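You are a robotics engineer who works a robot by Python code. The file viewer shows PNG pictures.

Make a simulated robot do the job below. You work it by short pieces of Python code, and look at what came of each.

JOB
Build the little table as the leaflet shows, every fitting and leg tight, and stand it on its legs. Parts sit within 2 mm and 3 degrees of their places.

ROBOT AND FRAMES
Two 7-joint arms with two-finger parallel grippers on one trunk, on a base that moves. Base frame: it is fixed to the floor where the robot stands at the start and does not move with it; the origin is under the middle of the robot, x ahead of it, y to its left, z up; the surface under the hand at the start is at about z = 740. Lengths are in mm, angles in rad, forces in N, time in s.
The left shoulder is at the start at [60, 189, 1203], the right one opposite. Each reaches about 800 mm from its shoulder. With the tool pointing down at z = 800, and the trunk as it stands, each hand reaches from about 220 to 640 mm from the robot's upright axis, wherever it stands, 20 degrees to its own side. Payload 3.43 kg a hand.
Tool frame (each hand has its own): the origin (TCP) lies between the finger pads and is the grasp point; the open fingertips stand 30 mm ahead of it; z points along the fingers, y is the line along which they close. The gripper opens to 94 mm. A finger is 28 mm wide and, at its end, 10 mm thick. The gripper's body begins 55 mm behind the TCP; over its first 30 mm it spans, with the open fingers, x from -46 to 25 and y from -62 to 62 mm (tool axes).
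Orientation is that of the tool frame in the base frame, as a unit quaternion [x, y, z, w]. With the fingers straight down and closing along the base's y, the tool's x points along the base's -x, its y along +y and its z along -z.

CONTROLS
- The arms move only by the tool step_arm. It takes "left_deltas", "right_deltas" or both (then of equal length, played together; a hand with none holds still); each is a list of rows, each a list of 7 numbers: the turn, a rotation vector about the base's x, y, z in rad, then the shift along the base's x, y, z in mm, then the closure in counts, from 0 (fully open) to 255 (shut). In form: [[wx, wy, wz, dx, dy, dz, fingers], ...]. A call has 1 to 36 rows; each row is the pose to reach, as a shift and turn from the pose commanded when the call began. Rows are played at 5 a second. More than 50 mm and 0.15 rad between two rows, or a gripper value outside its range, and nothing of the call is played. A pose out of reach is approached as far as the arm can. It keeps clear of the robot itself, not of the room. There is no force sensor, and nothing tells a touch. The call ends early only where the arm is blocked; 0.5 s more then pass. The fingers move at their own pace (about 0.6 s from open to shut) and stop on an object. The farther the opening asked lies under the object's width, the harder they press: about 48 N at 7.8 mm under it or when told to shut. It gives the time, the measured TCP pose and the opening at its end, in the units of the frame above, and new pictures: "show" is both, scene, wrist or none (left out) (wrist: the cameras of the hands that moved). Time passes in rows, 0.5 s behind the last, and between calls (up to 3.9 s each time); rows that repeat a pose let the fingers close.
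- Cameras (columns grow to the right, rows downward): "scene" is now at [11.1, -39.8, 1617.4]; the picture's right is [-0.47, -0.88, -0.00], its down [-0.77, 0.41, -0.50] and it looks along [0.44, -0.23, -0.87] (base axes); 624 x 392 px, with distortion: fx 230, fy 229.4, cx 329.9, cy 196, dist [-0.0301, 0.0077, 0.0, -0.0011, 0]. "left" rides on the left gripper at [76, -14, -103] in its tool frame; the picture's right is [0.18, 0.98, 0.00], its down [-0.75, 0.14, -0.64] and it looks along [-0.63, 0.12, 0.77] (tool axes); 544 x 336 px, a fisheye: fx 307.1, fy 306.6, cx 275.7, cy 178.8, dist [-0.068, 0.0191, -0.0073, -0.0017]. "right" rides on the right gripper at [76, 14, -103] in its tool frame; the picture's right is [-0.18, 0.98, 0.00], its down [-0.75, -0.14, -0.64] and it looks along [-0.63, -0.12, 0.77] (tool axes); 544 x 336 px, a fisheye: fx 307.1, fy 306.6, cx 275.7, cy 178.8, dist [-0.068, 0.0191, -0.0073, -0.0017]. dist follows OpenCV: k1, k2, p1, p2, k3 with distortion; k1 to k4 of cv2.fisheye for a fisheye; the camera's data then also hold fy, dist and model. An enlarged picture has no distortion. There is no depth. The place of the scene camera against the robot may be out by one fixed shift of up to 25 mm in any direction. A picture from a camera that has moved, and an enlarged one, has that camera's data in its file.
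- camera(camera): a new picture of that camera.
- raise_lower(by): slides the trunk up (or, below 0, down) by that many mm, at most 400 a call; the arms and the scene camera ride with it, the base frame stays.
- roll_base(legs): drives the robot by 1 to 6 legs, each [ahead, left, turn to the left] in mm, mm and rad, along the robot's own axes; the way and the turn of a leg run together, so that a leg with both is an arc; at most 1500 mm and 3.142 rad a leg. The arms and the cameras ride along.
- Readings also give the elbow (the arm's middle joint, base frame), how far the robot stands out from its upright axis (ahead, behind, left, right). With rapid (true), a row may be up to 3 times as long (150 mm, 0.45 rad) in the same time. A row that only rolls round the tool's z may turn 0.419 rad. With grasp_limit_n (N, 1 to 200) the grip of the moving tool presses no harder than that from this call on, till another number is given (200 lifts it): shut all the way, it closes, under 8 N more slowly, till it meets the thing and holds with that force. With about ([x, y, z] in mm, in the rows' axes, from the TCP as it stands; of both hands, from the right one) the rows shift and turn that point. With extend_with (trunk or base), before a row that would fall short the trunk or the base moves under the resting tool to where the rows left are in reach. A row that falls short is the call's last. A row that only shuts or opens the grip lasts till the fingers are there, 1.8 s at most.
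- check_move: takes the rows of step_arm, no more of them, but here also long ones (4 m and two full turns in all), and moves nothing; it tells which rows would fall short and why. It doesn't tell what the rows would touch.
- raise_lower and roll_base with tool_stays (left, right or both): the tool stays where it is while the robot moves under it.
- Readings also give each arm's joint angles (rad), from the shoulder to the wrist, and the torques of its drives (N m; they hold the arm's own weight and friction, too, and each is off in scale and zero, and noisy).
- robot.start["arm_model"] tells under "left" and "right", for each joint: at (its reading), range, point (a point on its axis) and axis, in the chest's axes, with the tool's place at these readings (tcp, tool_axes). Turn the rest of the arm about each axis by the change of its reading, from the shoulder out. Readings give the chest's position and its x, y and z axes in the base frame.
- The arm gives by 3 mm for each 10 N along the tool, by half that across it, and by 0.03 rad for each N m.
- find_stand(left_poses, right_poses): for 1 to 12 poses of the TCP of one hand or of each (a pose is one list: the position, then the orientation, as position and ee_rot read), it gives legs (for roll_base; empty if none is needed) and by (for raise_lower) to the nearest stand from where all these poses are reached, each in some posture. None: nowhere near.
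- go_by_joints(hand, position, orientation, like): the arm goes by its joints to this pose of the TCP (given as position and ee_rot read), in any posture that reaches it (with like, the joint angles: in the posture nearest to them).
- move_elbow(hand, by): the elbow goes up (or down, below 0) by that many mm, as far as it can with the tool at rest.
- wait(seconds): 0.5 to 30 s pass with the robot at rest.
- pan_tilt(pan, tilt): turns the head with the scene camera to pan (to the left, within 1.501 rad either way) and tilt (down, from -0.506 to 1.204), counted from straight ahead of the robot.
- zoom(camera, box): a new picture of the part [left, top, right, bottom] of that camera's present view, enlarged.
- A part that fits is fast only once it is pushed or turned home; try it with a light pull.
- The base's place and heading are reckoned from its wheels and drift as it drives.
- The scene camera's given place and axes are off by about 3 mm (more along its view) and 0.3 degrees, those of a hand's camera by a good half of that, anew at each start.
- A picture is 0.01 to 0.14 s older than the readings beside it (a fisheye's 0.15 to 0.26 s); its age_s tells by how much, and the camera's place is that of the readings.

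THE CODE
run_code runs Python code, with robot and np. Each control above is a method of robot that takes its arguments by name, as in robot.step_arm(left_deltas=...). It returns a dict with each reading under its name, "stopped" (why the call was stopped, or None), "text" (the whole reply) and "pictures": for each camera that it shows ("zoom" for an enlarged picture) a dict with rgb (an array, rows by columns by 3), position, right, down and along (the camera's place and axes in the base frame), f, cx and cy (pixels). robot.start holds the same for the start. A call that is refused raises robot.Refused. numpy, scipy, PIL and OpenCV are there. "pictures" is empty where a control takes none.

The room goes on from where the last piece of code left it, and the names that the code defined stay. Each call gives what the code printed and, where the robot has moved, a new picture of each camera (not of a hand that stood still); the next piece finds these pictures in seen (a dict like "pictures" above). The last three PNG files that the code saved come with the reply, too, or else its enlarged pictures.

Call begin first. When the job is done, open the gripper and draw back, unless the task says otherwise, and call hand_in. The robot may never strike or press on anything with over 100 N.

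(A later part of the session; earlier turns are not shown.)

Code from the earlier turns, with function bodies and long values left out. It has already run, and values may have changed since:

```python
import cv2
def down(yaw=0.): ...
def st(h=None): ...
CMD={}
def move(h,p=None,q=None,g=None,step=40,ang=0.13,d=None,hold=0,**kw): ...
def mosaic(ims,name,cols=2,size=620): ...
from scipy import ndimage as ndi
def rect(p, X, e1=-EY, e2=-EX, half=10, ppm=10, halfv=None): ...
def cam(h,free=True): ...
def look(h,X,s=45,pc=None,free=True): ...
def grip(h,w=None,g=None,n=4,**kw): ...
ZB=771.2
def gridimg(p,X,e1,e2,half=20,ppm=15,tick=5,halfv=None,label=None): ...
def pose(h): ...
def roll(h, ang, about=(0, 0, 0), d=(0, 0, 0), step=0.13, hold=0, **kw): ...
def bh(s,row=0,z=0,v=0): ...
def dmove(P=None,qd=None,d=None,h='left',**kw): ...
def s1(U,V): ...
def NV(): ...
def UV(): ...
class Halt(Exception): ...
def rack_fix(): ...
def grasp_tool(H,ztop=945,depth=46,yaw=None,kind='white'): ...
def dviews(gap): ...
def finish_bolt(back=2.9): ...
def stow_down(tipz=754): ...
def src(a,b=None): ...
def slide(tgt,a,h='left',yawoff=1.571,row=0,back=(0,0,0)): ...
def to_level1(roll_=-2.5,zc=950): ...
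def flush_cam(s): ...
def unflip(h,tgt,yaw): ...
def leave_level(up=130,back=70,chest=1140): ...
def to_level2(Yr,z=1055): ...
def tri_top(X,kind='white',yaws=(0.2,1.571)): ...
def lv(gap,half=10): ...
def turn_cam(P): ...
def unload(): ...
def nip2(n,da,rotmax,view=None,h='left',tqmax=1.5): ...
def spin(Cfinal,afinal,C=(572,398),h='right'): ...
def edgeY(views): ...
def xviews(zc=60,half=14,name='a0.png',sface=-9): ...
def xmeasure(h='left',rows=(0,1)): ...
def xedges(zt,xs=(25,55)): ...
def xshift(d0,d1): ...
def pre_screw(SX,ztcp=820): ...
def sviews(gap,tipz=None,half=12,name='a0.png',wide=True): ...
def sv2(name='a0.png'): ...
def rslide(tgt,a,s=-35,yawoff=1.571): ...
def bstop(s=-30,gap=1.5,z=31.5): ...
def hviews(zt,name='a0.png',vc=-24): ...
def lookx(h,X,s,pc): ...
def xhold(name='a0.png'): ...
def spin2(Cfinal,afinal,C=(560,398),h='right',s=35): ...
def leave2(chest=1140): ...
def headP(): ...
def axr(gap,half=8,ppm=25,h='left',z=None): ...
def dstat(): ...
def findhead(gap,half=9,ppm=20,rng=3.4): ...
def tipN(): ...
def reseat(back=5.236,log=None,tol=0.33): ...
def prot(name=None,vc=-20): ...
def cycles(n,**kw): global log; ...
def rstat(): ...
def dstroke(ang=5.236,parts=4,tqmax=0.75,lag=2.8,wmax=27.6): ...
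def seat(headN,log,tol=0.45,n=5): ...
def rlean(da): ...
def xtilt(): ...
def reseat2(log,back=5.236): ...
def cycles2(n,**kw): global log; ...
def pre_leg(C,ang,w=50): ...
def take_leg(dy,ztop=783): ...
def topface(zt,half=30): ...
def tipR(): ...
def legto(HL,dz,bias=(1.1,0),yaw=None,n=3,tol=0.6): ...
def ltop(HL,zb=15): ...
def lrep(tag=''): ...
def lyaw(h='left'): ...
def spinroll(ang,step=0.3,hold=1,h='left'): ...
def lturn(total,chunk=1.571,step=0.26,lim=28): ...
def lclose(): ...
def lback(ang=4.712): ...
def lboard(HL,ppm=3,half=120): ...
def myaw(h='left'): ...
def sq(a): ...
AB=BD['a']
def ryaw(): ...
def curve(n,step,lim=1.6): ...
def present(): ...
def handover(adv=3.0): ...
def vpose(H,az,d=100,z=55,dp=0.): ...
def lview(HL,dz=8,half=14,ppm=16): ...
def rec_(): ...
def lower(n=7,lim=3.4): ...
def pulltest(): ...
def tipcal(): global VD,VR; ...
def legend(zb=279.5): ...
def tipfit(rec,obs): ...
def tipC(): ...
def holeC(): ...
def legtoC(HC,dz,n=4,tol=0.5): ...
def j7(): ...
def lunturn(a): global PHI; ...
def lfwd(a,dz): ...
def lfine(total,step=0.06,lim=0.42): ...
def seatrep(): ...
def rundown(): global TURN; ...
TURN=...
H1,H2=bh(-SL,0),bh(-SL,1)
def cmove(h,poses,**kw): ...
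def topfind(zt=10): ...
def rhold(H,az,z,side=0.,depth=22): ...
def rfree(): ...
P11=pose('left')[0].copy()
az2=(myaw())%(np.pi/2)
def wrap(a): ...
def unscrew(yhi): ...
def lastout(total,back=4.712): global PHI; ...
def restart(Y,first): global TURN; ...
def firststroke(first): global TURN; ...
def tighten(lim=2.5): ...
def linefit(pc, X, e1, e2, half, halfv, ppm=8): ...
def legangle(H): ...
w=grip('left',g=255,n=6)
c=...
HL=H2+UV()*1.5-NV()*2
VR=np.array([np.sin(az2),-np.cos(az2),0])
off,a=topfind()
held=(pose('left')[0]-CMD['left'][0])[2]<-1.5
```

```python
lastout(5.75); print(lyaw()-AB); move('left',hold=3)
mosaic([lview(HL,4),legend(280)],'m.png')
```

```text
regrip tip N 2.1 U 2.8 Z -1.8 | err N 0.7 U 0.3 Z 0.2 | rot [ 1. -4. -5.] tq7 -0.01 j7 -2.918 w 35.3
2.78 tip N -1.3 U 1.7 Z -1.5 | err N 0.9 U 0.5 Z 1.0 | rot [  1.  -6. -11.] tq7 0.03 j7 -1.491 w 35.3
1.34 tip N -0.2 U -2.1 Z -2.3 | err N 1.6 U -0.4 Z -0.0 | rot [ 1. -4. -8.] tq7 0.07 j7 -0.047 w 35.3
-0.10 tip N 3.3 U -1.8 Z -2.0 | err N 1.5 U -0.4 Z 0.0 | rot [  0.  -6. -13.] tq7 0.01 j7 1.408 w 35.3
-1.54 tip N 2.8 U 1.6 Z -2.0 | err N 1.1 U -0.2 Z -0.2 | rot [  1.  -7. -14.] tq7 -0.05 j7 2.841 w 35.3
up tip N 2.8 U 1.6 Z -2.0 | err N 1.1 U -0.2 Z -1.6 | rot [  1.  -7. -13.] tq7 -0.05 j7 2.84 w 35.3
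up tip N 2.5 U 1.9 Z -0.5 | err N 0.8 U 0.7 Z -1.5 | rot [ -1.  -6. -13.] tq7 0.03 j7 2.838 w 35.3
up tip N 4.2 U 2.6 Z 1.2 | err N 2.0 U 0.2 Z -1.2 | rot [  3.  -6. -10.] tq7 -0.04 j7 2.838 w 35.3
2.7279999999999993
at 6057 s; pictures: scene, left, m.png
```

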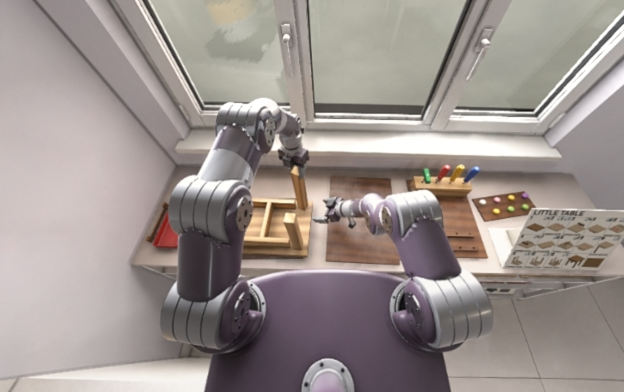

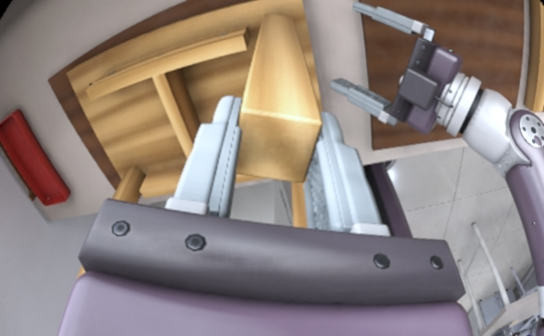

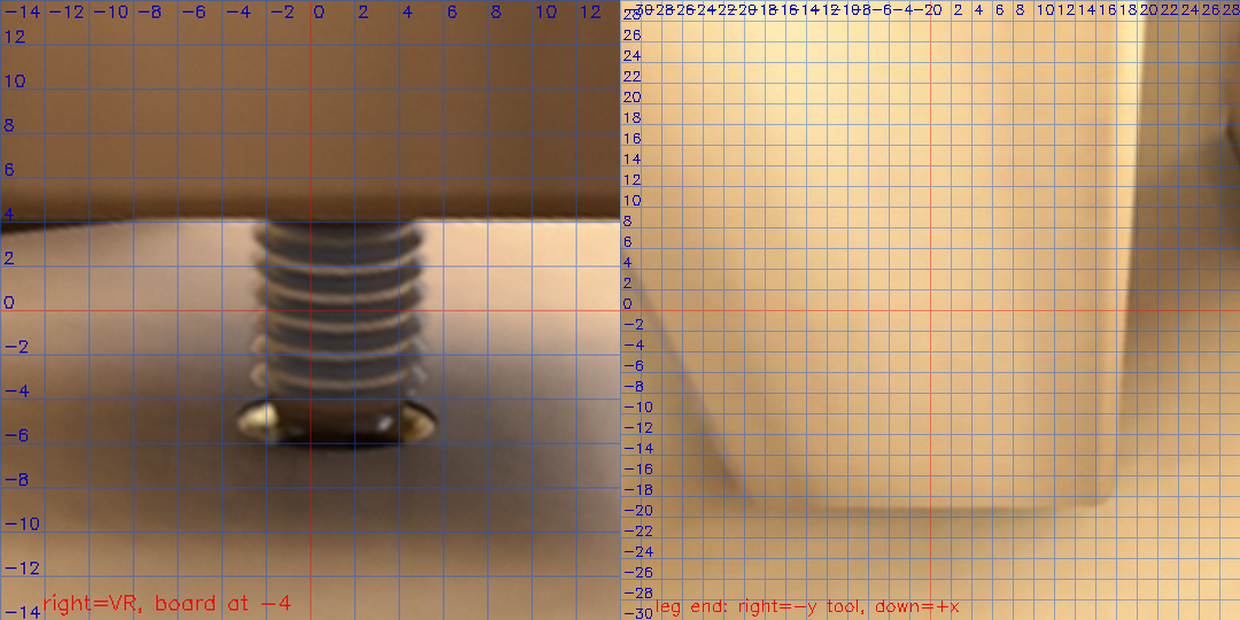

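```python
move('left',d=[0,0,0.8]); restart(2.605,5.6); mosaic([lview(HL,4)],'m.png')
```

```text
tip N 2.3 U 0.6 Z 1.6 | err N 1.0 U -0.3 Z -0.4 | rot [-2. -9. -8.] tq7 0.01 j7 2.464 w 35.3
 tip N 1.4 U 1.3 Z 1.5 | err N 0.2 U 1.0 Z 0.7 | rot [-3. -8. -8.] tq7 -0.01 j7 2.464 w 35.3
 tip N 1.0 U 0.4 Z -1.4 | err N -0.2 U 0.1 Z -1.0 | rot [-3. -8. -8.] tq7 0.0 j7 2.464 w 35.3
 tip N 1.5 U 1.1 Z -1.7 | err N 0.2 U 0.2 Z -0.1 | rot [-2. -9. -8.] tq7 0.01 j7 2.464 w 35.3
 tip N 1.5 U 1.0 Z -1.7 | err N 0.3 U 0.1 Z 1.1 | rot [-2. -9. -8.] tq7 -0.03 j7 2.464 w 35.3
 tip N 1.7 U 0.9 Z -1.7 | err N 0.4 U -0.0 Z 2.3 | rot [-2. -9. -8.] tq7 0.09 j7 2.464 w 35.3
 tip N 1.2 U 0.6 Z -1.7 | err N -0.1 U -0.3 Z 3.5 | rot [-2. -9. -8.] tq7 0.0 j7 2.466 w 35.3
settled tip N 2.9 U 1.6 Z -3.0 | err N 1.1 U -0.4 Z 2.7 | rot [  2.  -8. -12.] tq7 0.04 j7 2.717 w 35.3
start yaw 2.6169622384614546
at 6065 s; pictures: scene, left, m.png
```

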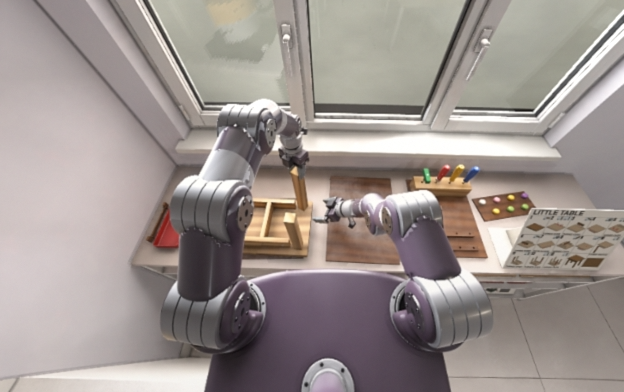

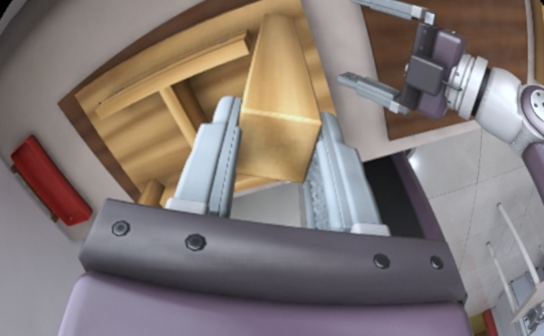

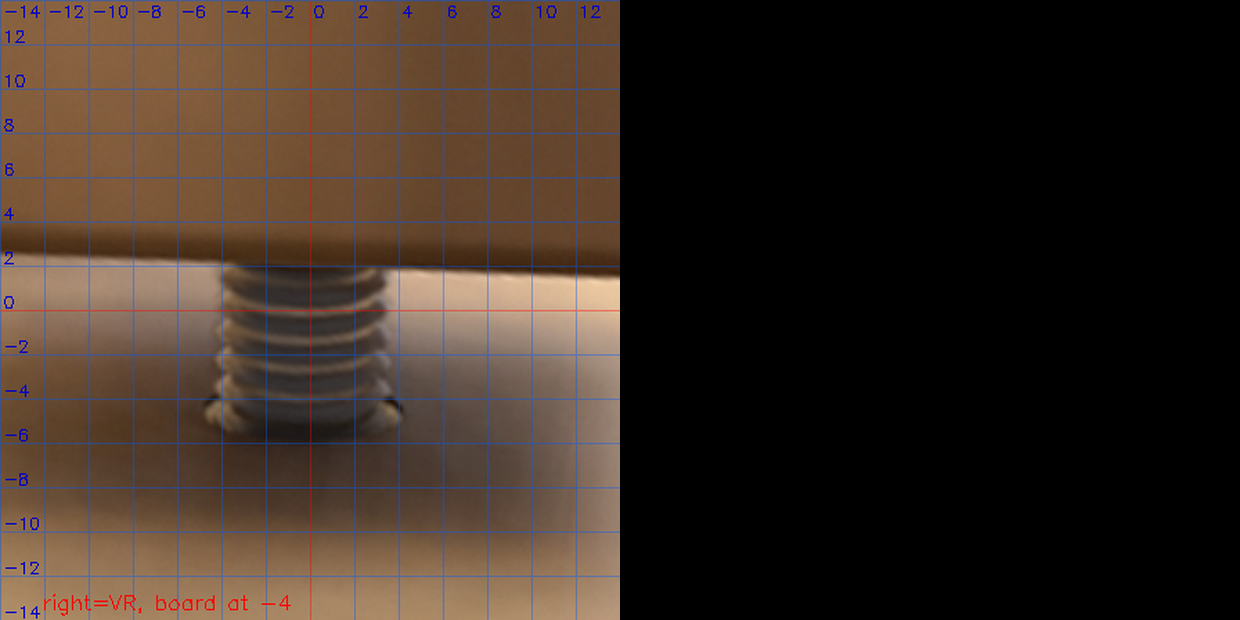

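```python
firststroke(5.6); grip('left',42,n=4); off,a=topfind()
if np.abs(off).max()>4.5: raise Halt('off')
grip('left',66,n=3); move('left',d=CMD['left'][1].apply(off*0.6))
rundown(); mosaic([a,lview(HL,0,half=30,ppm=10)],'m.png')
```

```text
0 tip N 3.2 U -1.3 Z -3.1 | err N 1.0 U -0.3 Z 2.8 | rot [ 1. -6. -8.] tq7 -0.08 j7 1.599 w 35.3
1 tip N 1.0 U -2.9 Z -3.4 | err N 1.3 U 0.3 Z 2.7 | rot [  4.  -4. -13.] tq7 -0.11 j7 0.471 w 35.3
2 tip N -1.5 U 0.6 Z -1.7 | err N 0.7 U 0.6 Z 4.6 | rot [ -1.  -4. -14.] tq7 -0.02 j7 -0.646 w 35.3
3 tip N -1.2 U 3.3 Z -1.9 | err N 2.0 U 1.0 Z 4.6 | rot [  7.  -6. -11.] tq7 -0.12 j7 -1.78 w 35.3
4 tip N 1.6 U 4.2 Z -1.5 | err N 1.1 U 1.3 Z 5.2 | rot [  3.  -7. -15.] tq7 -0.02 j7 -2.887 w 35.3
pull tip N 1.6 U 3.8 Z -3.0 | err N 1.6 U 1.0 Z -3.1 | rot [  2.  -9. -13.] tq7 0.01 j7 -2.89 w 35.3
rose -1.5 of 6.8
 tip N 0.8 U 3.8 Z -3.5 | err N 0.5 U 0.3 Z -0.2 | rot [  5.  -7. -13.] tq7 -0.06 j7 -2.885 w 35.3
leg top in tool: x -0.9 y -0.6 width 35.0
turned 4.71 [(0.0, 7), (0.01, 8), (0.0, 9)] w 35.3 errZ -2.0
turned 4.71 [(-0.05, 7), (0.04, 8), (0.01, 15)] w 35.4 errZ -0.7
turned 4.71 [(0.04, 9), (0.01, 8), (0.0, 9)] w 35.6 errZ -1.9
turned 4.71 [(0.01, 7), (-0.03, 8), (0.09, 9)] w 35.2 errZ -0.6
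turned 4.71 [(-0.01, 11), (0.03, 8), (-0.02, 13)] w 35.6 errZ -0.5
turned 4.71 [(-0.04, 11), (0.06, 12), (0.04, 9)] w 35.3 errZ -2.2
turned 4.71 [(-0.03, 9), (-0.02, 12), (0.04, 9)] w 35.5 errZ -0.4
turned 4.71 [(-0.09, 5), (-0.06, 12), (0.01, 13)] w 35.1 errZ -1.1
turned 4.71 [(0.0, 9), (0.05, 8), (-0.02, 13)] w 35.7 errZ 0.0
turned 4.71 [(-0.07, 7), (-0.03, 8), (-0.06, 13)] w 35.1 errZ -0.9
turned 1.48 [(0.05, 7), (-0.01, 13), (0.0, 11), (-0.02, 10)] w 35.4 errZ 1.6
TORQUE [(1.32, -0.07, 13), (1.38, -0.05, 8), (1.44, -0.23, 17), (1.5, -0.35, 23), (1.56, -0.37, 27), (1.62, -0.85, 40)]
TURN 55.82 past square -0.218 {'tq': -0.75, 'rot': 30, 'lag': -0.3, 'w': 35.4, 'j7': -1.267, 'rw': 93.7} -> at 2.4 Nm: -0.088
at 6243 s; pictures: scene, left, m.png
```

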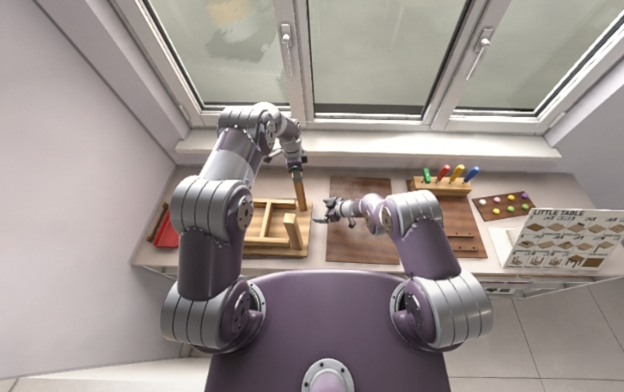

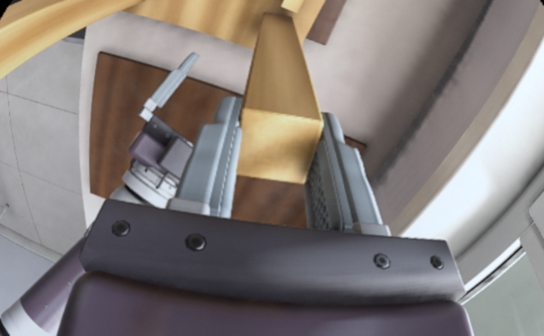

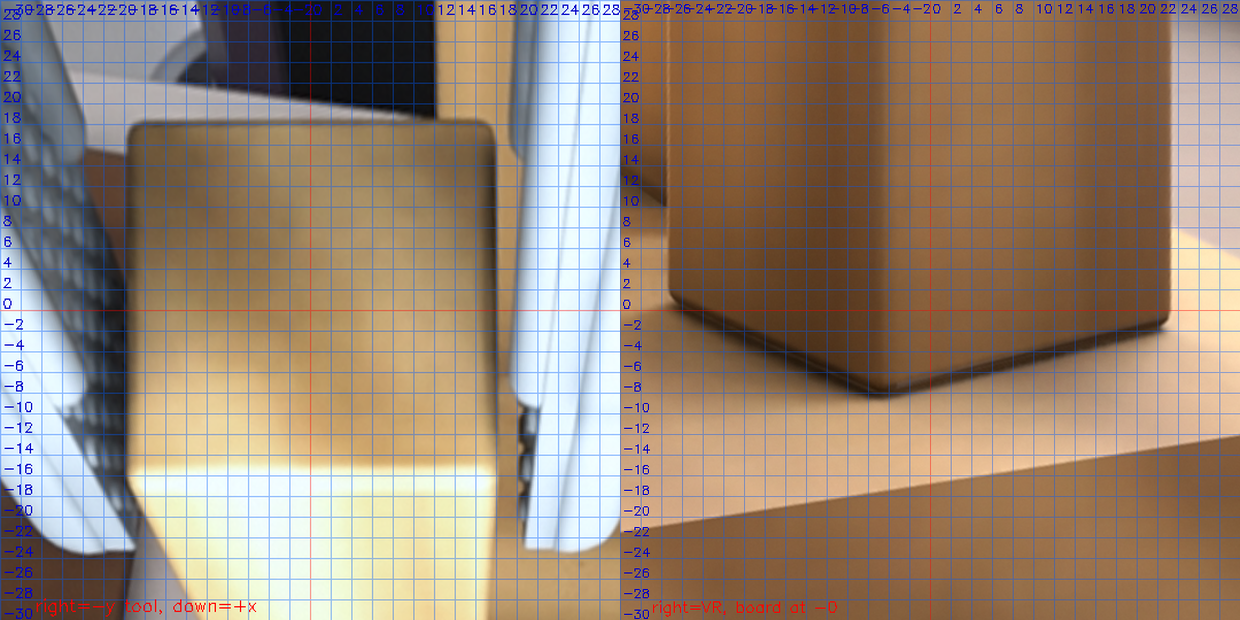

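```python
PHI=TURN; roll('left',-0.2,step=0.06); PHI-=0.2
unscrew(1.69); lrep(); pulltest(); held=(pose('left')[0]-CMD['left'][0])[2]<-1.5; dmove(d=[0,0,-3.4],hold=2); print(held,PHI)
if not held: raise Halt('not held')
lastout(5.75); print(lyaw()-AB); move('left',hold=3)
mosaic([lview(HL,4),legend(280)],'m.png')
```

```text
phi 52.75 0.05 12 35.4 1.808 errZ 0.2
phi 48.03 -0.03 14 35.4 1.805 errZ 1.9
phi 43.32 0.02 11 35.5 1.801 errZ 1.0
phi 38.61 0.03 11 35.6 1.81 errZ 1.0
phi 33.90 -0.01 11 35.5 1.81 errZ -0.1
phi 29.19 0.01 9 35.4 1.808 errZ 0.0
phi 24.47 0.03 11 35.3 1.805 errZ 1.9
phi 19.76 0.02 11 35.4 1.813 errZ 0.3
phi 15.05 0.06 11 35.5 1.81 errZ 1.9
phi 10.34 -0.08 11 35.4 1.813 errZ 0.1
phi 5.62 0.04 14 35.4 1.813 errZ 1.6
phi 4.05 -0.06 11 35.6 1.808 errZ 0.1
 tip N 2.4 U -0.8 Z -3.8 | err N 0.7 U -1.3 Z 0.1 | rot [  1.  -9. -11.] tq7 -0.06 j7 1.808 w 35.6
pull tip N 2.3 U -0.1 Z -2.2 | err N 1.1 U 0.5 Z -3.4 | rot [-1. -6. -8.] tq7 -0.06 j7 1.803 w 35.6
rose 1.6 of 5.1
True 4.052313869358233
regrip tip N 1.2 U 2.3 Z -1.9 | err N 2.1 U 0.1 Z 0.3 | rot [ -0. -10. -13.] tq7 0.0 j7 -2.92 w 35.4
2.61 tip N -1.8 U 0.9 Z -2.8 | err N 0.7 U 0.2 Z -0.0 | rot [  0.  -9. -13.] tq7 0.04 j7 -1.492 w 35.4
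1.18 tip N 0.5 U -1.0 Z -2.6 | err N -0.1 U 0.4 Z -0.1 | rot [ -1. -15.  -8.] tq7 -0.07 j7 -0.042 w 35.4
-0.26 tip N 1.8 U 0.9 Z -1.1 | err N 1.7 U 0.5 Z 1.2 | rot [ -5. -10. -12.] tq7 0.0 j7 1.41 w 35.4
-1.70 tip N 0.9 U 2.5 Z -1.2 | err N 1.5 U 0.6 Z 0.8 | rot [ -2. -12. -13.] tq7 0.01 j7 2.84 w 35.4
up tip N 0.9 U 2.6 Z -1.2 | err N 1.6 U 0.6 Z -0.6 | rot [ -2. -12. -11.] tq7 -0.07 j7 2.838 w 35.4
up tip N 1.0 U 1.8 Z -0.8 | err N 1.6 U 0.4 Z -1.6 | rot [ -4. -12.  -8.] tq7 -0.04 j7 2.838 w 35.4
up tip N -0.3 U 2.6 Z 1.2 | err N 0.3 U 1.2 Z -1.0 | rot [ -4. -12.  -8.] tq7 -0.06 j7 2.838 w 35.4
2.7279999999999993
at 6398 s; pictures: scene, left, m.png
```

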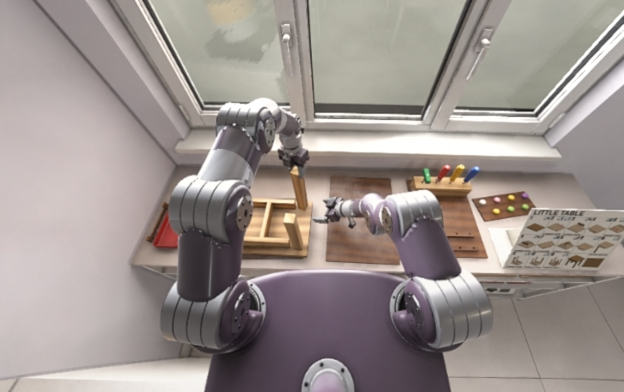

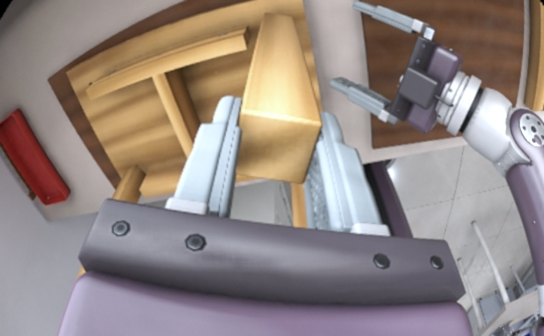

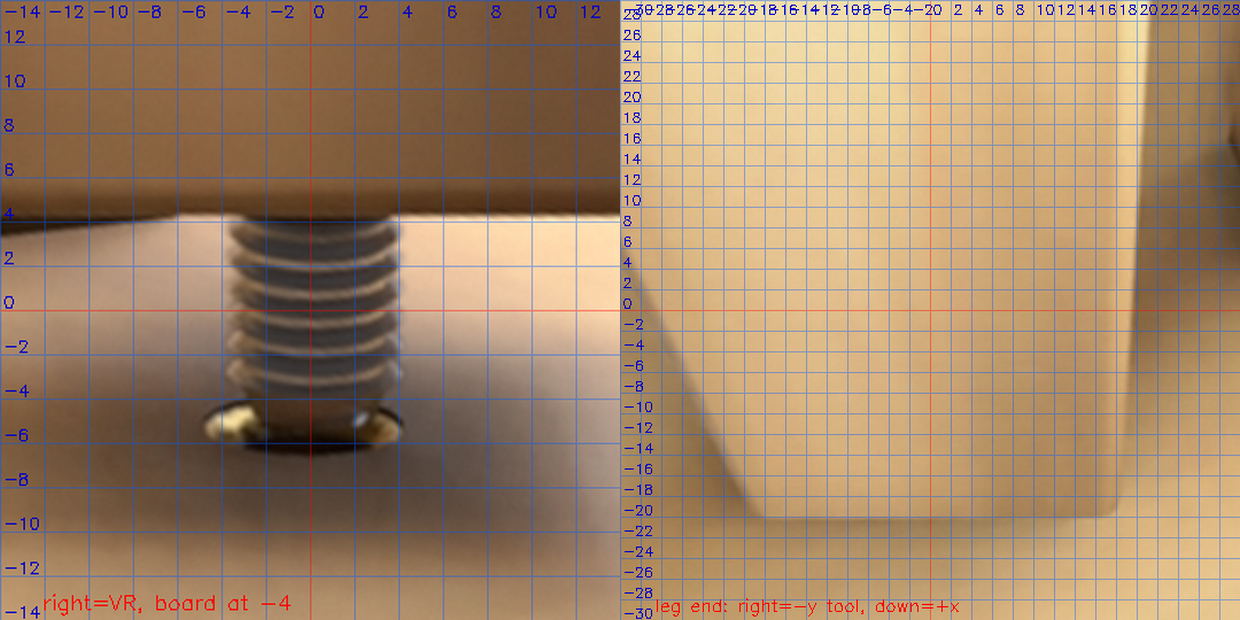

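```python
move('left',d=np.array([0,0,0.8])-VR*0.4); restart(2.527,5.6); b=lview(HL,4)
if tipR()[2]-HL[2]>-0.3: mosaic([b],'m.png'); raise Halt('not in the mouth')
firststroke(5.52); grip('left',42,n=4); off,a=topfind()
if np.abs(off).max()>4.5: raise Halt('off')
grip('left',66,n=3); move('left',d=CMD['left'][1].apply(off*0.6))
rundown(); mosaic([b,lview(HL,0,half=30,ppm=10)],'m.png')
```

```text
tip N 0.8 U 2.2 Z 0.9 | err N -0.2 U 0.6 Z -0.9 | rot [  1.  -8. -11.] tq7 0.01 j7 2.391 w 35.4
 tip N 2.1 U 1.3 Z -0.8 | err N 1.1 U -0.3 Z -1.4 | rot [  1.  -8. -11.] tq7 -0.02 j7 2.389 w 35.4
 tip N 1.8 U 1.6 Z -1.0 | err N 1.4 U -0.1 Z -0.4 | rot [ -1. -10. -11.] tq7 -0.01 j7 2.389 w 35.4
 tip N 2.9 U 1.0 Z -1.1 | err N 1.3 U -0.5 Z 0.7 | rot [  2.  -7. -11.] tq7 -0.02 j7 2.389 w 35.4
 tip N 2.8 U 1.1 Z -1.1 | err N 1.8 U -0.6 Z 1.9 | rot [  1.  -8. -11.] tq7 -0.02 j7 2.389 w 35.4
 tip N 2.9 U 0.9 Z -1.1 | err N 1.4 U -0.6 Z 3.1 | rot [  2.  -7. -11.] tq7 -0.01 j7 2.391 w 35.4
settled tip N 1.5 U 3.1 Z -1.3 | err N 0.6 U 0.8 Z 3.4 | rot [  2.  -8. -10.] tq7 0.05 j7 2.637 w 35.4
start yaw 2.5370219632199333
0 tip N 1.8 U 1.5 Z -1.5 | err N 1.1 U 0.6 Z 3.4 | rot [ -1. -12. -12.] tq7 0.03 j7 1.545 w 35.4
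1 tip N -0.1 U -0.2 Z -1.7 | err N 0.8 U 0.9 Z 3.4 | rot [-1. -8. -8.] tq7 0.03 j7 0.429 w 35.4
2 tip N -1.0 U -1.0 Z -2.2 | err N 0.5 U -0.8 Z 3.1 | rot [ -3. -10. -11.] tq7 -0.03 j7 -0.684 w 35.4
3 tip N -0.7 U 2.1 Z -2.0 | err N 2.3 U 1.7 Z 3.5 | rot [  0. -13. -11.] tq7 0.0 j7 -1.805 w 35.4
4 tip N -0.5 U 3.6 Z -2.2 | err N 0.2 U 0.9 Z 3.5 | rot [  0.  -8. -11.] tq7 -0.06 j7 -2.89 w 35.4
pull tip N 0.4 U 2.8 Z -3.1 | err N 0.9 U 0.6 Z -4.2 | rot [ -2.  -8. -11.] tq7 -0.02 j7 -2.892 w 35.4
rose -0.9 of 6.8
 tip N 0.1 U 2.7 Z -3.2 | err N 0.6 U 0.6 Z -0.9 | rot [ -2.  -8. -11.] tq7 0.02 j7 -2.892 w 35.4
leg top in tool: x 0.9 y 0.8 width 35.5
turned 4.71 [(0.02, 9), (0.01, 8), (-0.04, 9)] w 35.3 errZ -1.4
turned 4.71 [(-0.05, 13), (0.01, 10), (-0.01, 9)] w 35.5 errZ -0.4
turned 4.71 [(-0.03, 13), (0.03, 8), (0.11, 11)] w 35.5 errZ -1.2
turned 4.71 [(0.03, 11), (0.06, 9), (0.03, 7)] w 35.3 errZ -1.3
turned 4.71 [(-0.05, 13), (0.12, 13), (-0.07, 11)] w 35.4 errZ -1.9
turned 4.71 [(0.08, 11), (0.0, 13), (-0.06, 13)] w 35.5 errZ -2.3
turned 4.71 [(0.08, 13), (0.04, 9), (-0.05, 11)] w 35.5 errZ -1.0
turned 4.71 [(-0.08, 11), (-0.05, 15), (0.05, 9)] w 35.2 errZ -0.4
turned 4.71 [(-0.05, 13), (0.0, 13), (0.0, 13)] w 35.7 errZ -0.8
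turned 4.71 [(-0.02, 9), (0.06, 9), (0.02, 11)] w 35.5 errZ -1.0
turned 1.56 [(-0.01, 12), (0.03, 10), (-0.04, 11), (0.06, 11)] w 35.6 errZ 1.8
turned 3.15 min tq -0.1
TORQUE [(0.48, -0.02, 7), (0.54, -0.01, 18), (0.6, 0.0, 15), (0.66, -0.14, 17), (0.72, -0.19, 23), (0.78, -0.79, 32)]
TURN 58.13 past square 0.608 {'tq': -0.74, 'rot': 24, 'lag': -0.3, 'w': 35.4, 'j7': 1.066, 'rw': 93.7} -> at 2.4 Nm: 0.739
at 6610 s; pictures: scene, left, m.png
```

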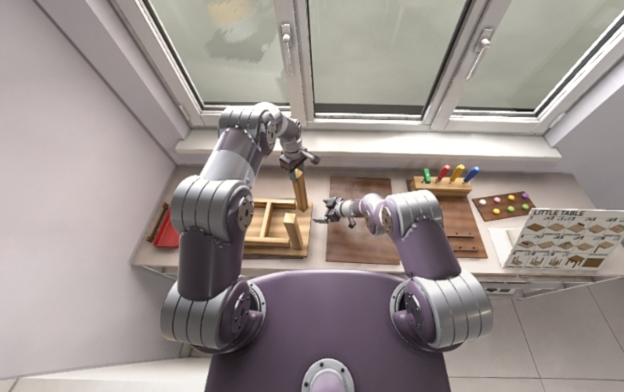

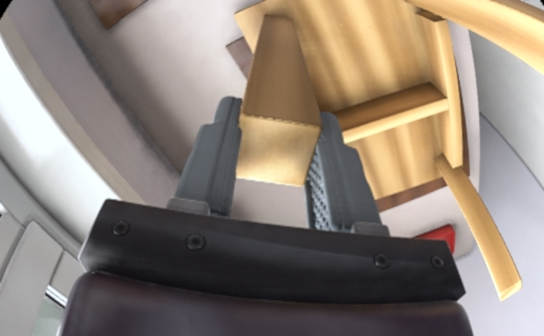

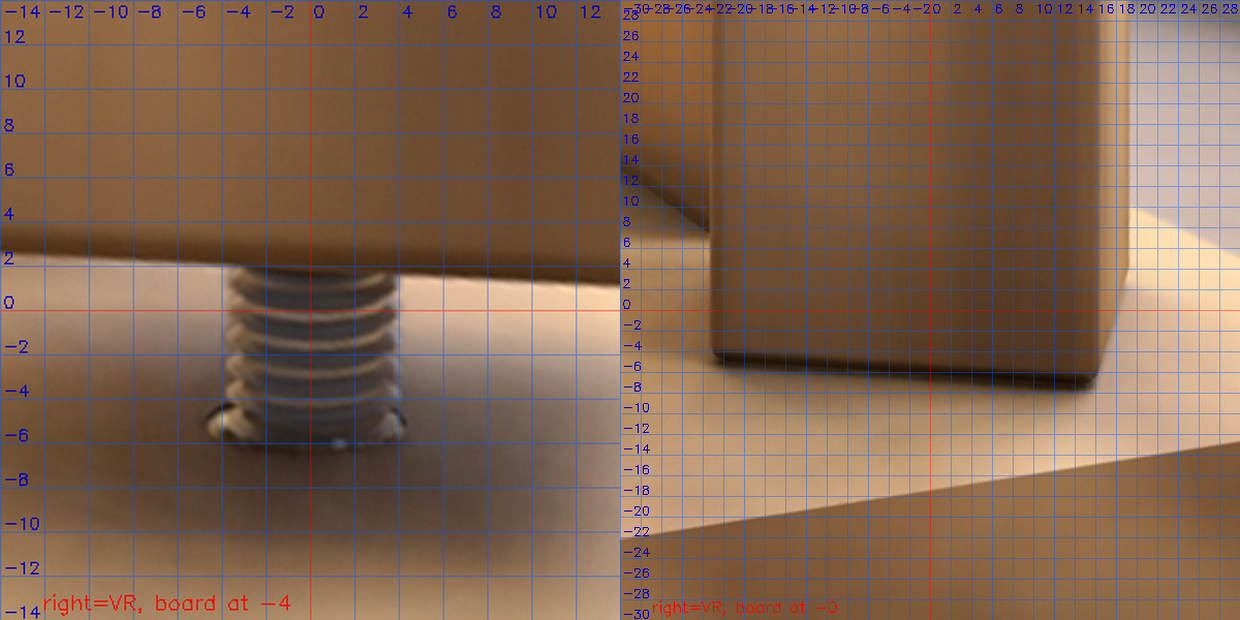

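```python
PHI=TURN; roll('left',-0.2,step=0.06); PHI-=0.2
unscrew(1.69); lrep(); pulltest(); held=(pose('left')[0]-CMD['left'][0])[2]<-1.5; dmove(d=[0,0,-3.4],hold=2); print(held,PHI)
if not held: raise Halt('not held')
lastout(5.75); print(lyaw()-AB); move('left',hold=3)
mosaic([lview(HL,4),legend(280)],'m.png')
```

```text
phi 57.38 0.0 11 35.4 1.803 errZ -0.1
phi 52.67 0.02 8 35.4 1.801 errZ -0.3
phi 47.96 0.07 11 35.3 1.813 errZ -0.1
phi 43.24 0.02 11 35.5 1.812 errZ 0.8
phi 38.53 0.07 11 35.6 1.808 errZ 1.3
phi 33.82 0.04 15 35.5 1.813 errZ 1.2
phi 29.11 0.01 9 35.4 1.806 errZ 0.6
phi 24.39 0.0 9 35.3 1.801 errZ -0.5
phi 19.68 0.06 9 35.6 1.806 errZ 0.8
phi 14.97 0.03 14 35.1 1.813 errZ 0.7
phi 10.26 -0.02 14 35.3 1.806 errZ -0.4
phi 5.54 0.01 11 35.4 1.81 errZ -0.0
phi 3.97 -0.02 9 35.5 1.799 errZ 0.0
 tip N 2.4 U 0.9 Z -2.9 | err N 1.0 U 1.7 Z 0.0 | rot [-1. -6. -9.] tq7 -0.02 j7 1.799 w 35.5
pull tip N 1.6 U 0.1 Z -2.2 | err N -0.1 U 0.4 Z -2.7 | rot [ -0.  -7. -11.] tq7 0.0 j7 1.806 w 35.5
rose 0.7 of 3.4
True 3.973924888973553
regrip tip N 0.5 U 3.9 Z -3.2 | err N 1.5 U 0.7 Z -0.3 | rot [  4. -11.  -7.] tq7 -0.02 j7 -2.918 w 35.8
2.54 tip N -2.5 U 1.7 Z -3.7 | err N 0.6 U 1.4 Z -0.2 | rot [  3. -10.  -8.] tq7 -0.04 j7 -1.496 w 35.8
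1.10 tip N -1.1 U -0.7 Z -3.4 | err N 0.3 U 1.3 Z -0.2 | rot [  2.  -7. -10.] tq7 -0.08 j7 -0.047 w 35.8
-0.34 tip N 3.3 U -0.1 Z -3.1 | err N 1.3 U 0.3 Z -0.1 | rot [  2. -10. -12.] tq7 0.01 j7 1.41 w 35.8
-1.78 tip N 1.6 U 3.2 Z -4.0 | err N 1.6 U 0.8 Z -1.3 | rot [  1. -12.  -8.] tq7 -0.09 j7 2.838 w 35.8
up tip N 1.2 U 3.3 Z -3.9 | err N 1.1 U 0.9 Z -2.6 | rot [  1. -12.  -6.] tq7 0.0 j7 2.834 w 35.8
2.7279999999999993
at 6771 s; pictures: scene, left, m.png
```

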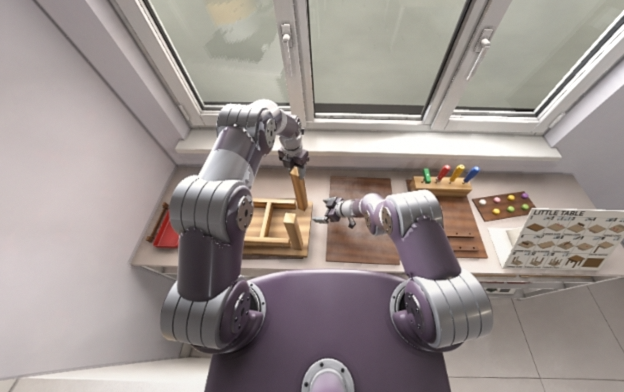

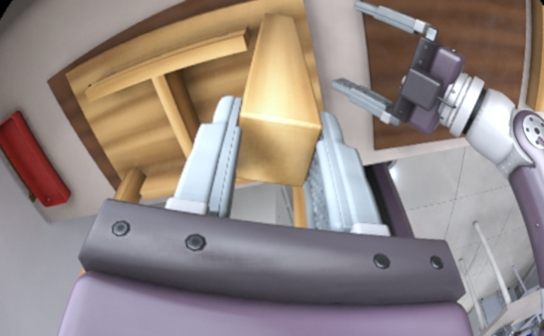

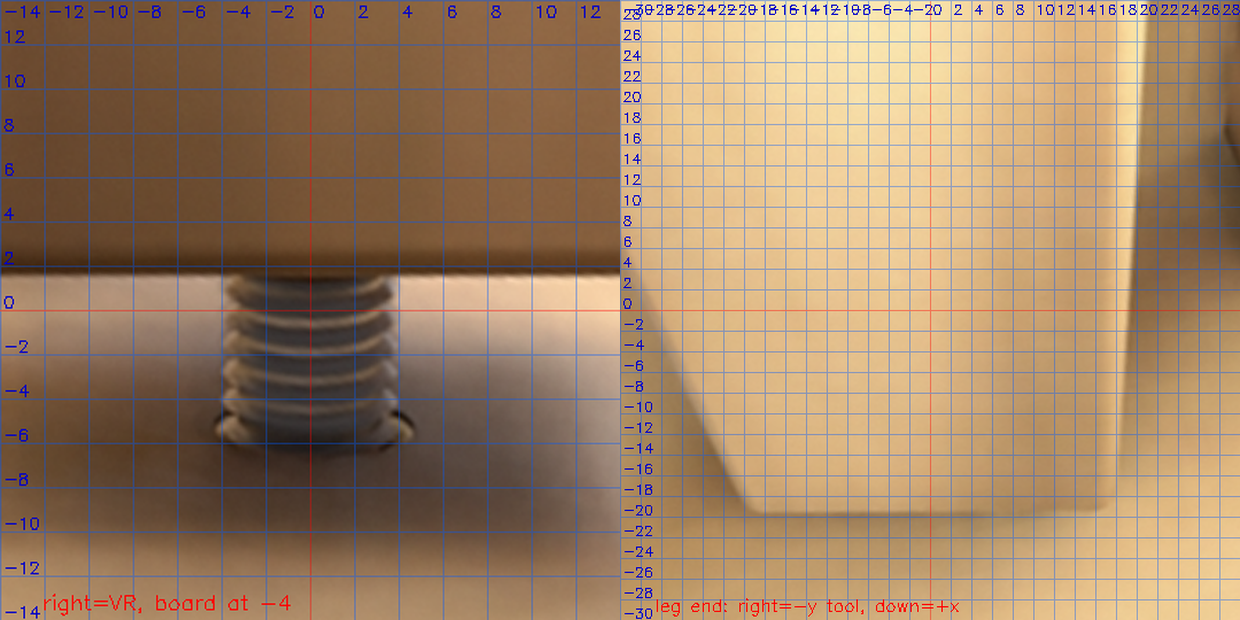

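```python
for k in range(3):
    move('left',d=[0,0,1.3],hold=1); lrep('up')
    if (pose('left')[0]-CMD['left'][0])[2]<-4.2: break
move('left',hold=2); mosaic([lview(HL,4)],'m.png')
```

```text
up tip N 0.2 U 1.7 Z -0.9 | err N 0.7 U -0.1 Z -0.9 | rot [ -2. -12.  -4.] tq7 0.0 j7 2.834 w 35.8
up tip N -0.4 U 2.2 Z -0.8 | err N 0.1 U 0.5 Z -2.1 | rot [ -2. -12.  -4.] tq7 0.0 j7 2.833 w 35.8
up tip N 0.3 U 1.9 Z 1.3 | err N 0.8 U 0.2 Z -1.3 | rot [ -2. -12.  -4.] tq7 -0.08 j7 2.834 w 35.8
at 6774 s; pictures: scene, left, m.png
```

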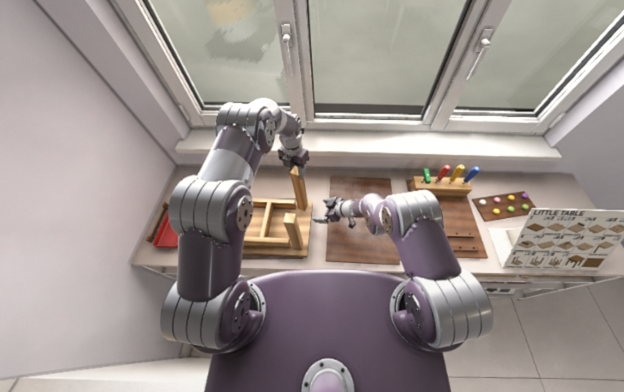

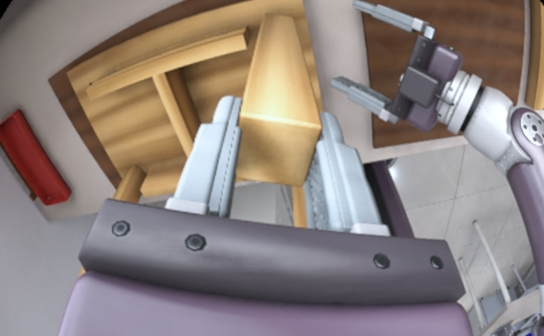

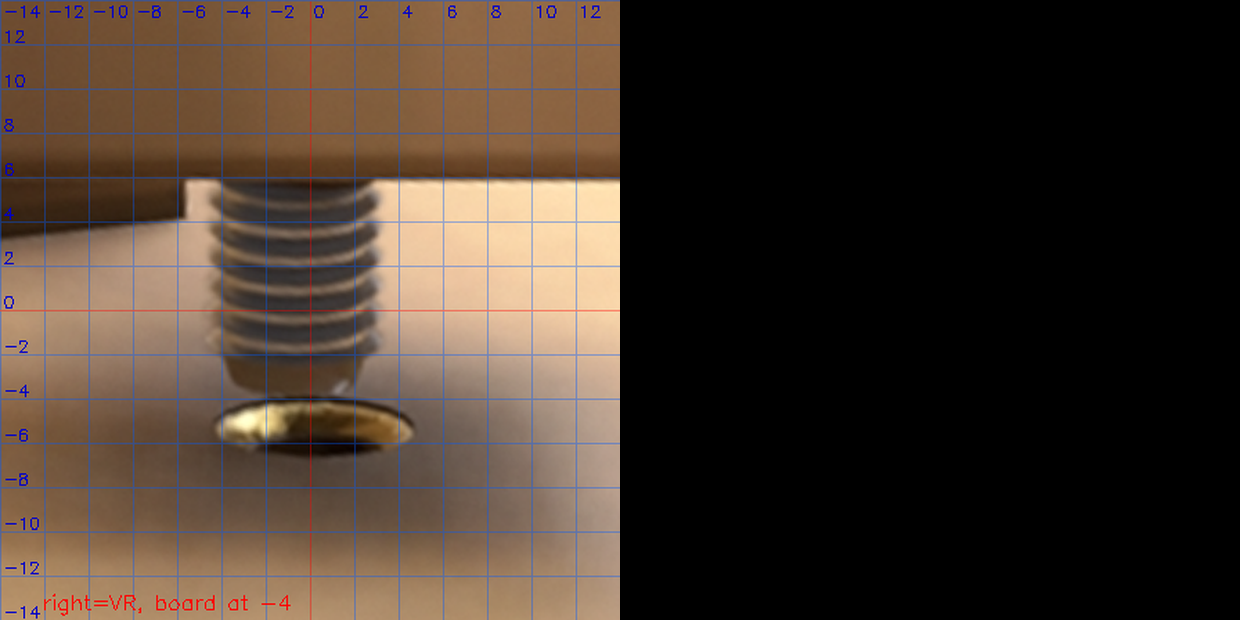

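```python
def restart(Y,pre=1.2,view=True):
    roll('left',(lyaw()-AB)%(2*np.pi)-(Y-pre),hold=1); ims=[]
    lower(n=9,lim=3.2); move('left',d=[0,0,-0.8],hold=2)
    if view: ims.append(lview(HL,0,half=7,ppm=40))
    for k in range(3):
        roll('left',-pre/3,step=0.07,hold=3); lrep('settle')
        if view: ims.append(lview(HL,0,half=7,ppm=40))
    print('start yaw',(myaw()-AB)%(2*np.pi)); return ims
move('left',d=VR*0.6); mosaic(restart(2.527),'m.png')
```

```text
tip N 1.9 U -0.8 Z 0.5 | err N 0.8 U -0.0 Z -0.9 | rot [-3. -8. -5.] tq7 -0.02 j7 1.443 w 35.8
 tip N 2.3 U 0.0 Z -1.7 | err N 1.3 U 0.8 Z -1.9 | rot [-3. -8. -9.] tq7 -0.05 j7 1.443 w 35.8
 tip N 0.5 U 0.5 Z -2.8 | err N -0.6 U 1.4 Z -1.8 | rot [-3. -8. -9.] tq7 -0.05 j7 1.443 w 35.8
 tip N 2.1 U -0.1 Z -4.2 | err N 1.5 U 0.4 Z -2.0 | rot [-5. -9. -9.] tq7 -0.03 j7 1.442 w 35.8
 tip N 2.7 U 1.5 Z -3.0 | err N 2.4 U 0.3 Z 0.4 | rot [ -7. -14.  -7.] tq7 0.04 j7 1.449 w 35.8
 tip N 2.9 U 0.7 Z -3.0 | err N 2.5 U 0.4 Z 1.6 | rot [ -6. -11.  -7.] tq7 -0.02 j7 1.447 w 35.8
 tip N 3.0 U 0.7 Z -3.0 | err N 2.6 U 0.4 Z 2.8 | rot [ -6. -11.  -7.] tq7 0.05 j7 1.447 w 35.8
 tip N 2.8 U 1.1 Z -3.0 | err N 2.1 U 0.3 Z 4.0 | rot [ -5. -13.  -9.] tq7 0.05 j7 1.447 w 35.8
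settle tip N 3.5 U 1.6 Z -3.5 | err N 1.8 U 0.5 Z 4.3 | rot [ -1. -13. -13.] tq7 0.01 j7 1.848 w 35.8
settle tip N 2.5 U 1.4 Z -3.6 | err N 0.8 U -0.0 Z 4.2 | rot [  0. -11. -10.] tq7 0.04 j7 2.243 w 35.8
settle tip N 2.5 U 1.4 Z -3.6 | err N 0.5 U -0.3 Z 4.2 | rot [  2.  -8. -13.] tq7 0.03 j7 2.642 w 35.8
start yaw 2.539787582141921
at 6788 s; pictures: scene, left, m.png
```

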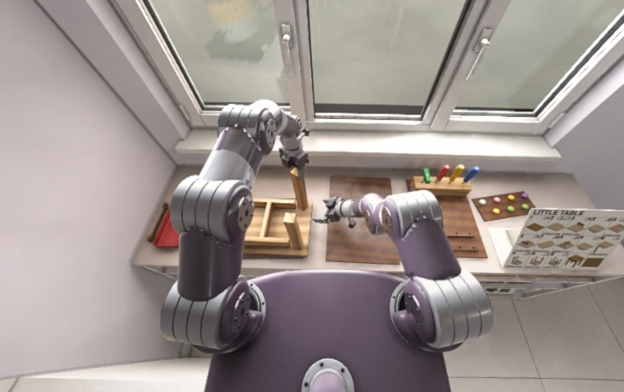

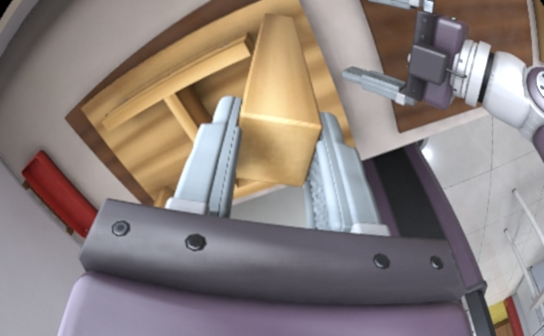

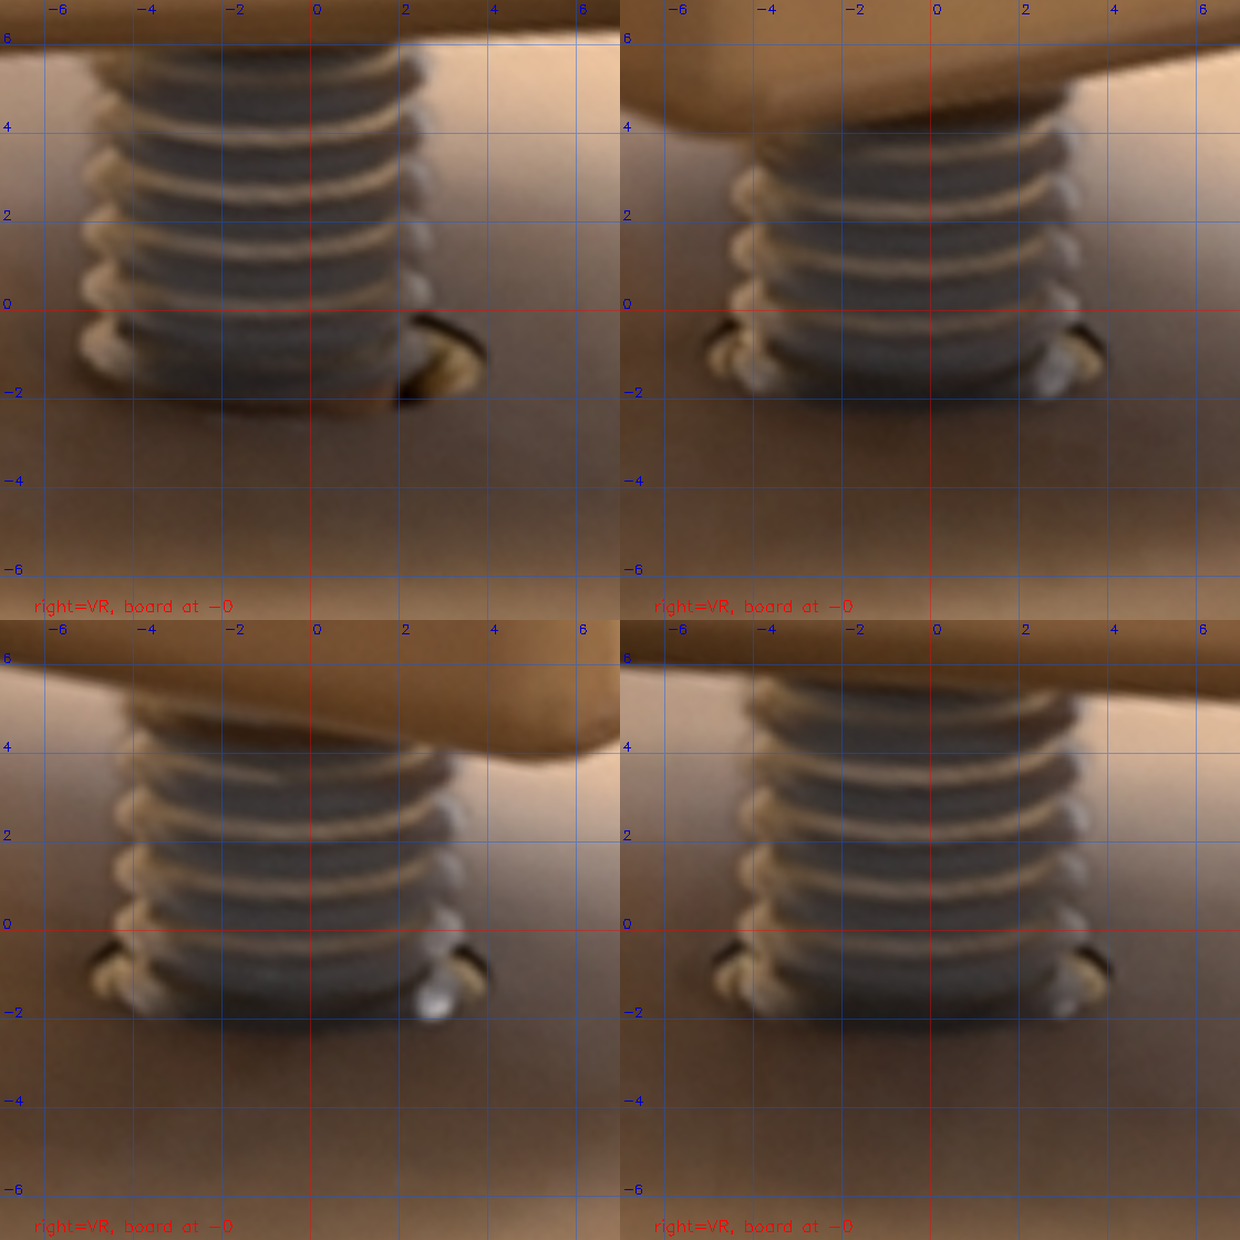

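```python
firststroke(5.52); grip('left',42,n=4); off,a=topfind()
if np.abs(off).max()>4.5: raise Halt('off')
grip('left',66,n=3); move('left',d=CMD['left'][1].apply(off*0.6))
rundown(); mosaic([a,lview(HL,0,half=30,ppm=10)],'m.png')
```

```text
0 tip N 1.9 U 1.1 Z -3.8 | err N 0.4 U 1.3 Z 4.2 | rot [ -2. -10. -12.] tq7 -0.04 j7 1.539 w 35.8
1 tip N 2.6 U -0.9 Z -4.5 | err N 2.1 U 0.0 Z 3.7 | rot [ -3. -10. -12.] tq7 0.01 j7 0.435 w 35.8
2 tip N -0.8 U -0.9 Z -4.4 | err N 1.3 U -0.3 Z 4.0 | rot [  1.  -6. -11.] tq7 -0.06 j7 -0.686 w 35.8
3 tip N 0.0 U 1.4 Z -4.3 | err N 1.0 U -0.6 Z 4.3 | rot [-0. -4. -8.] tq7 -0.08 j7 -1.792 w 35.8
4 tip N 1.1 U 3.2 Z -3.5 | err N 1.6 U 0.2 Z 5.3 | rot [  4. -11.  -9.] tq7 -0.06 j7 -2.889 w 35.8
pull tip N 0.9 U 3.0 Z -3.3 | err N 1.3 U 0.6 Z -3.0 | rot [  2. -11. -11.] tq7 -0.02 j7 -2.885 w 35.8
rose 0.2 of 8.5
 tip N 0.5 U 2.9 Z -5.6 | err N 0.5 U -0.2 Z -1.9 | rot [  4.  -9. -11.] tq7 -0.09 j7 -2.882 w 35.8
leg top in tool: x -2.8 y -1.4 width 35.5
turned 4.71 [(0.05, 7), (0.01, 9), (0.03, 13)] w 35.3 errZ 0.2
turned 4.71 [(0.03, 13), (0.04, 9), (-0.02, 11)] w 35.6 errZ -3.3
turned 4.71 [(0.01, 9), (-0.05, 3), (0.08, 7)] w 35.5 errZ -1.1
turned 4.71 [(0.05, 11), (0.03, 8), (0.03, 9)] w 35.5 errZ -0.8
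turned 4.71 [(0.09, 9), (-0.03, 8), (-0.04, 7)] w 35.4 errZ -2.0
turned 4.71 [(0.1, 11), (-0.01, 13), (0.0, 11)] w 35.5 errZ -1.3
turned 4.71 [(-0.04, 9), (-0.06, 6), (0.05, 7)] w 35.2 errZ -1.5
turned 4.71 [(0.0, 7), (-0.03, 6), (0.04, 11)] w 35.4 errZ -0.1
turned 4.71 [(-0.03, 7), (0.02, 9), (0.02, 9)] w 35.6 errZ -0.8
turned 4.71 [(-0.04, 7), (0.06, 6), (0.02, 9)] w 35.4 errZ -2.1
turned 1.56 [(0.0, 10), (0.0, 12), (-0.01, 13), (-0.01, 9)] w 35.3 errZ -0.0
TORQUE [(1.26, 0.03, 10), (1.32, -0.04, 10), (1.38, -0.01, 18), (1.44, -0.26, 15), (1.5, -0.13, 10), (1.56, -0.45, 19)]
TURN 55.76 past square -0.188 {'tq': -0.38, 'rot': 18, 'lag': -1.4, 'w': 35.3, 'j7': -1.3, 'rw': 93.7} -> at 2.4 Nm: -0.024
at 6962 s; pictures: scene, left, m.png
```

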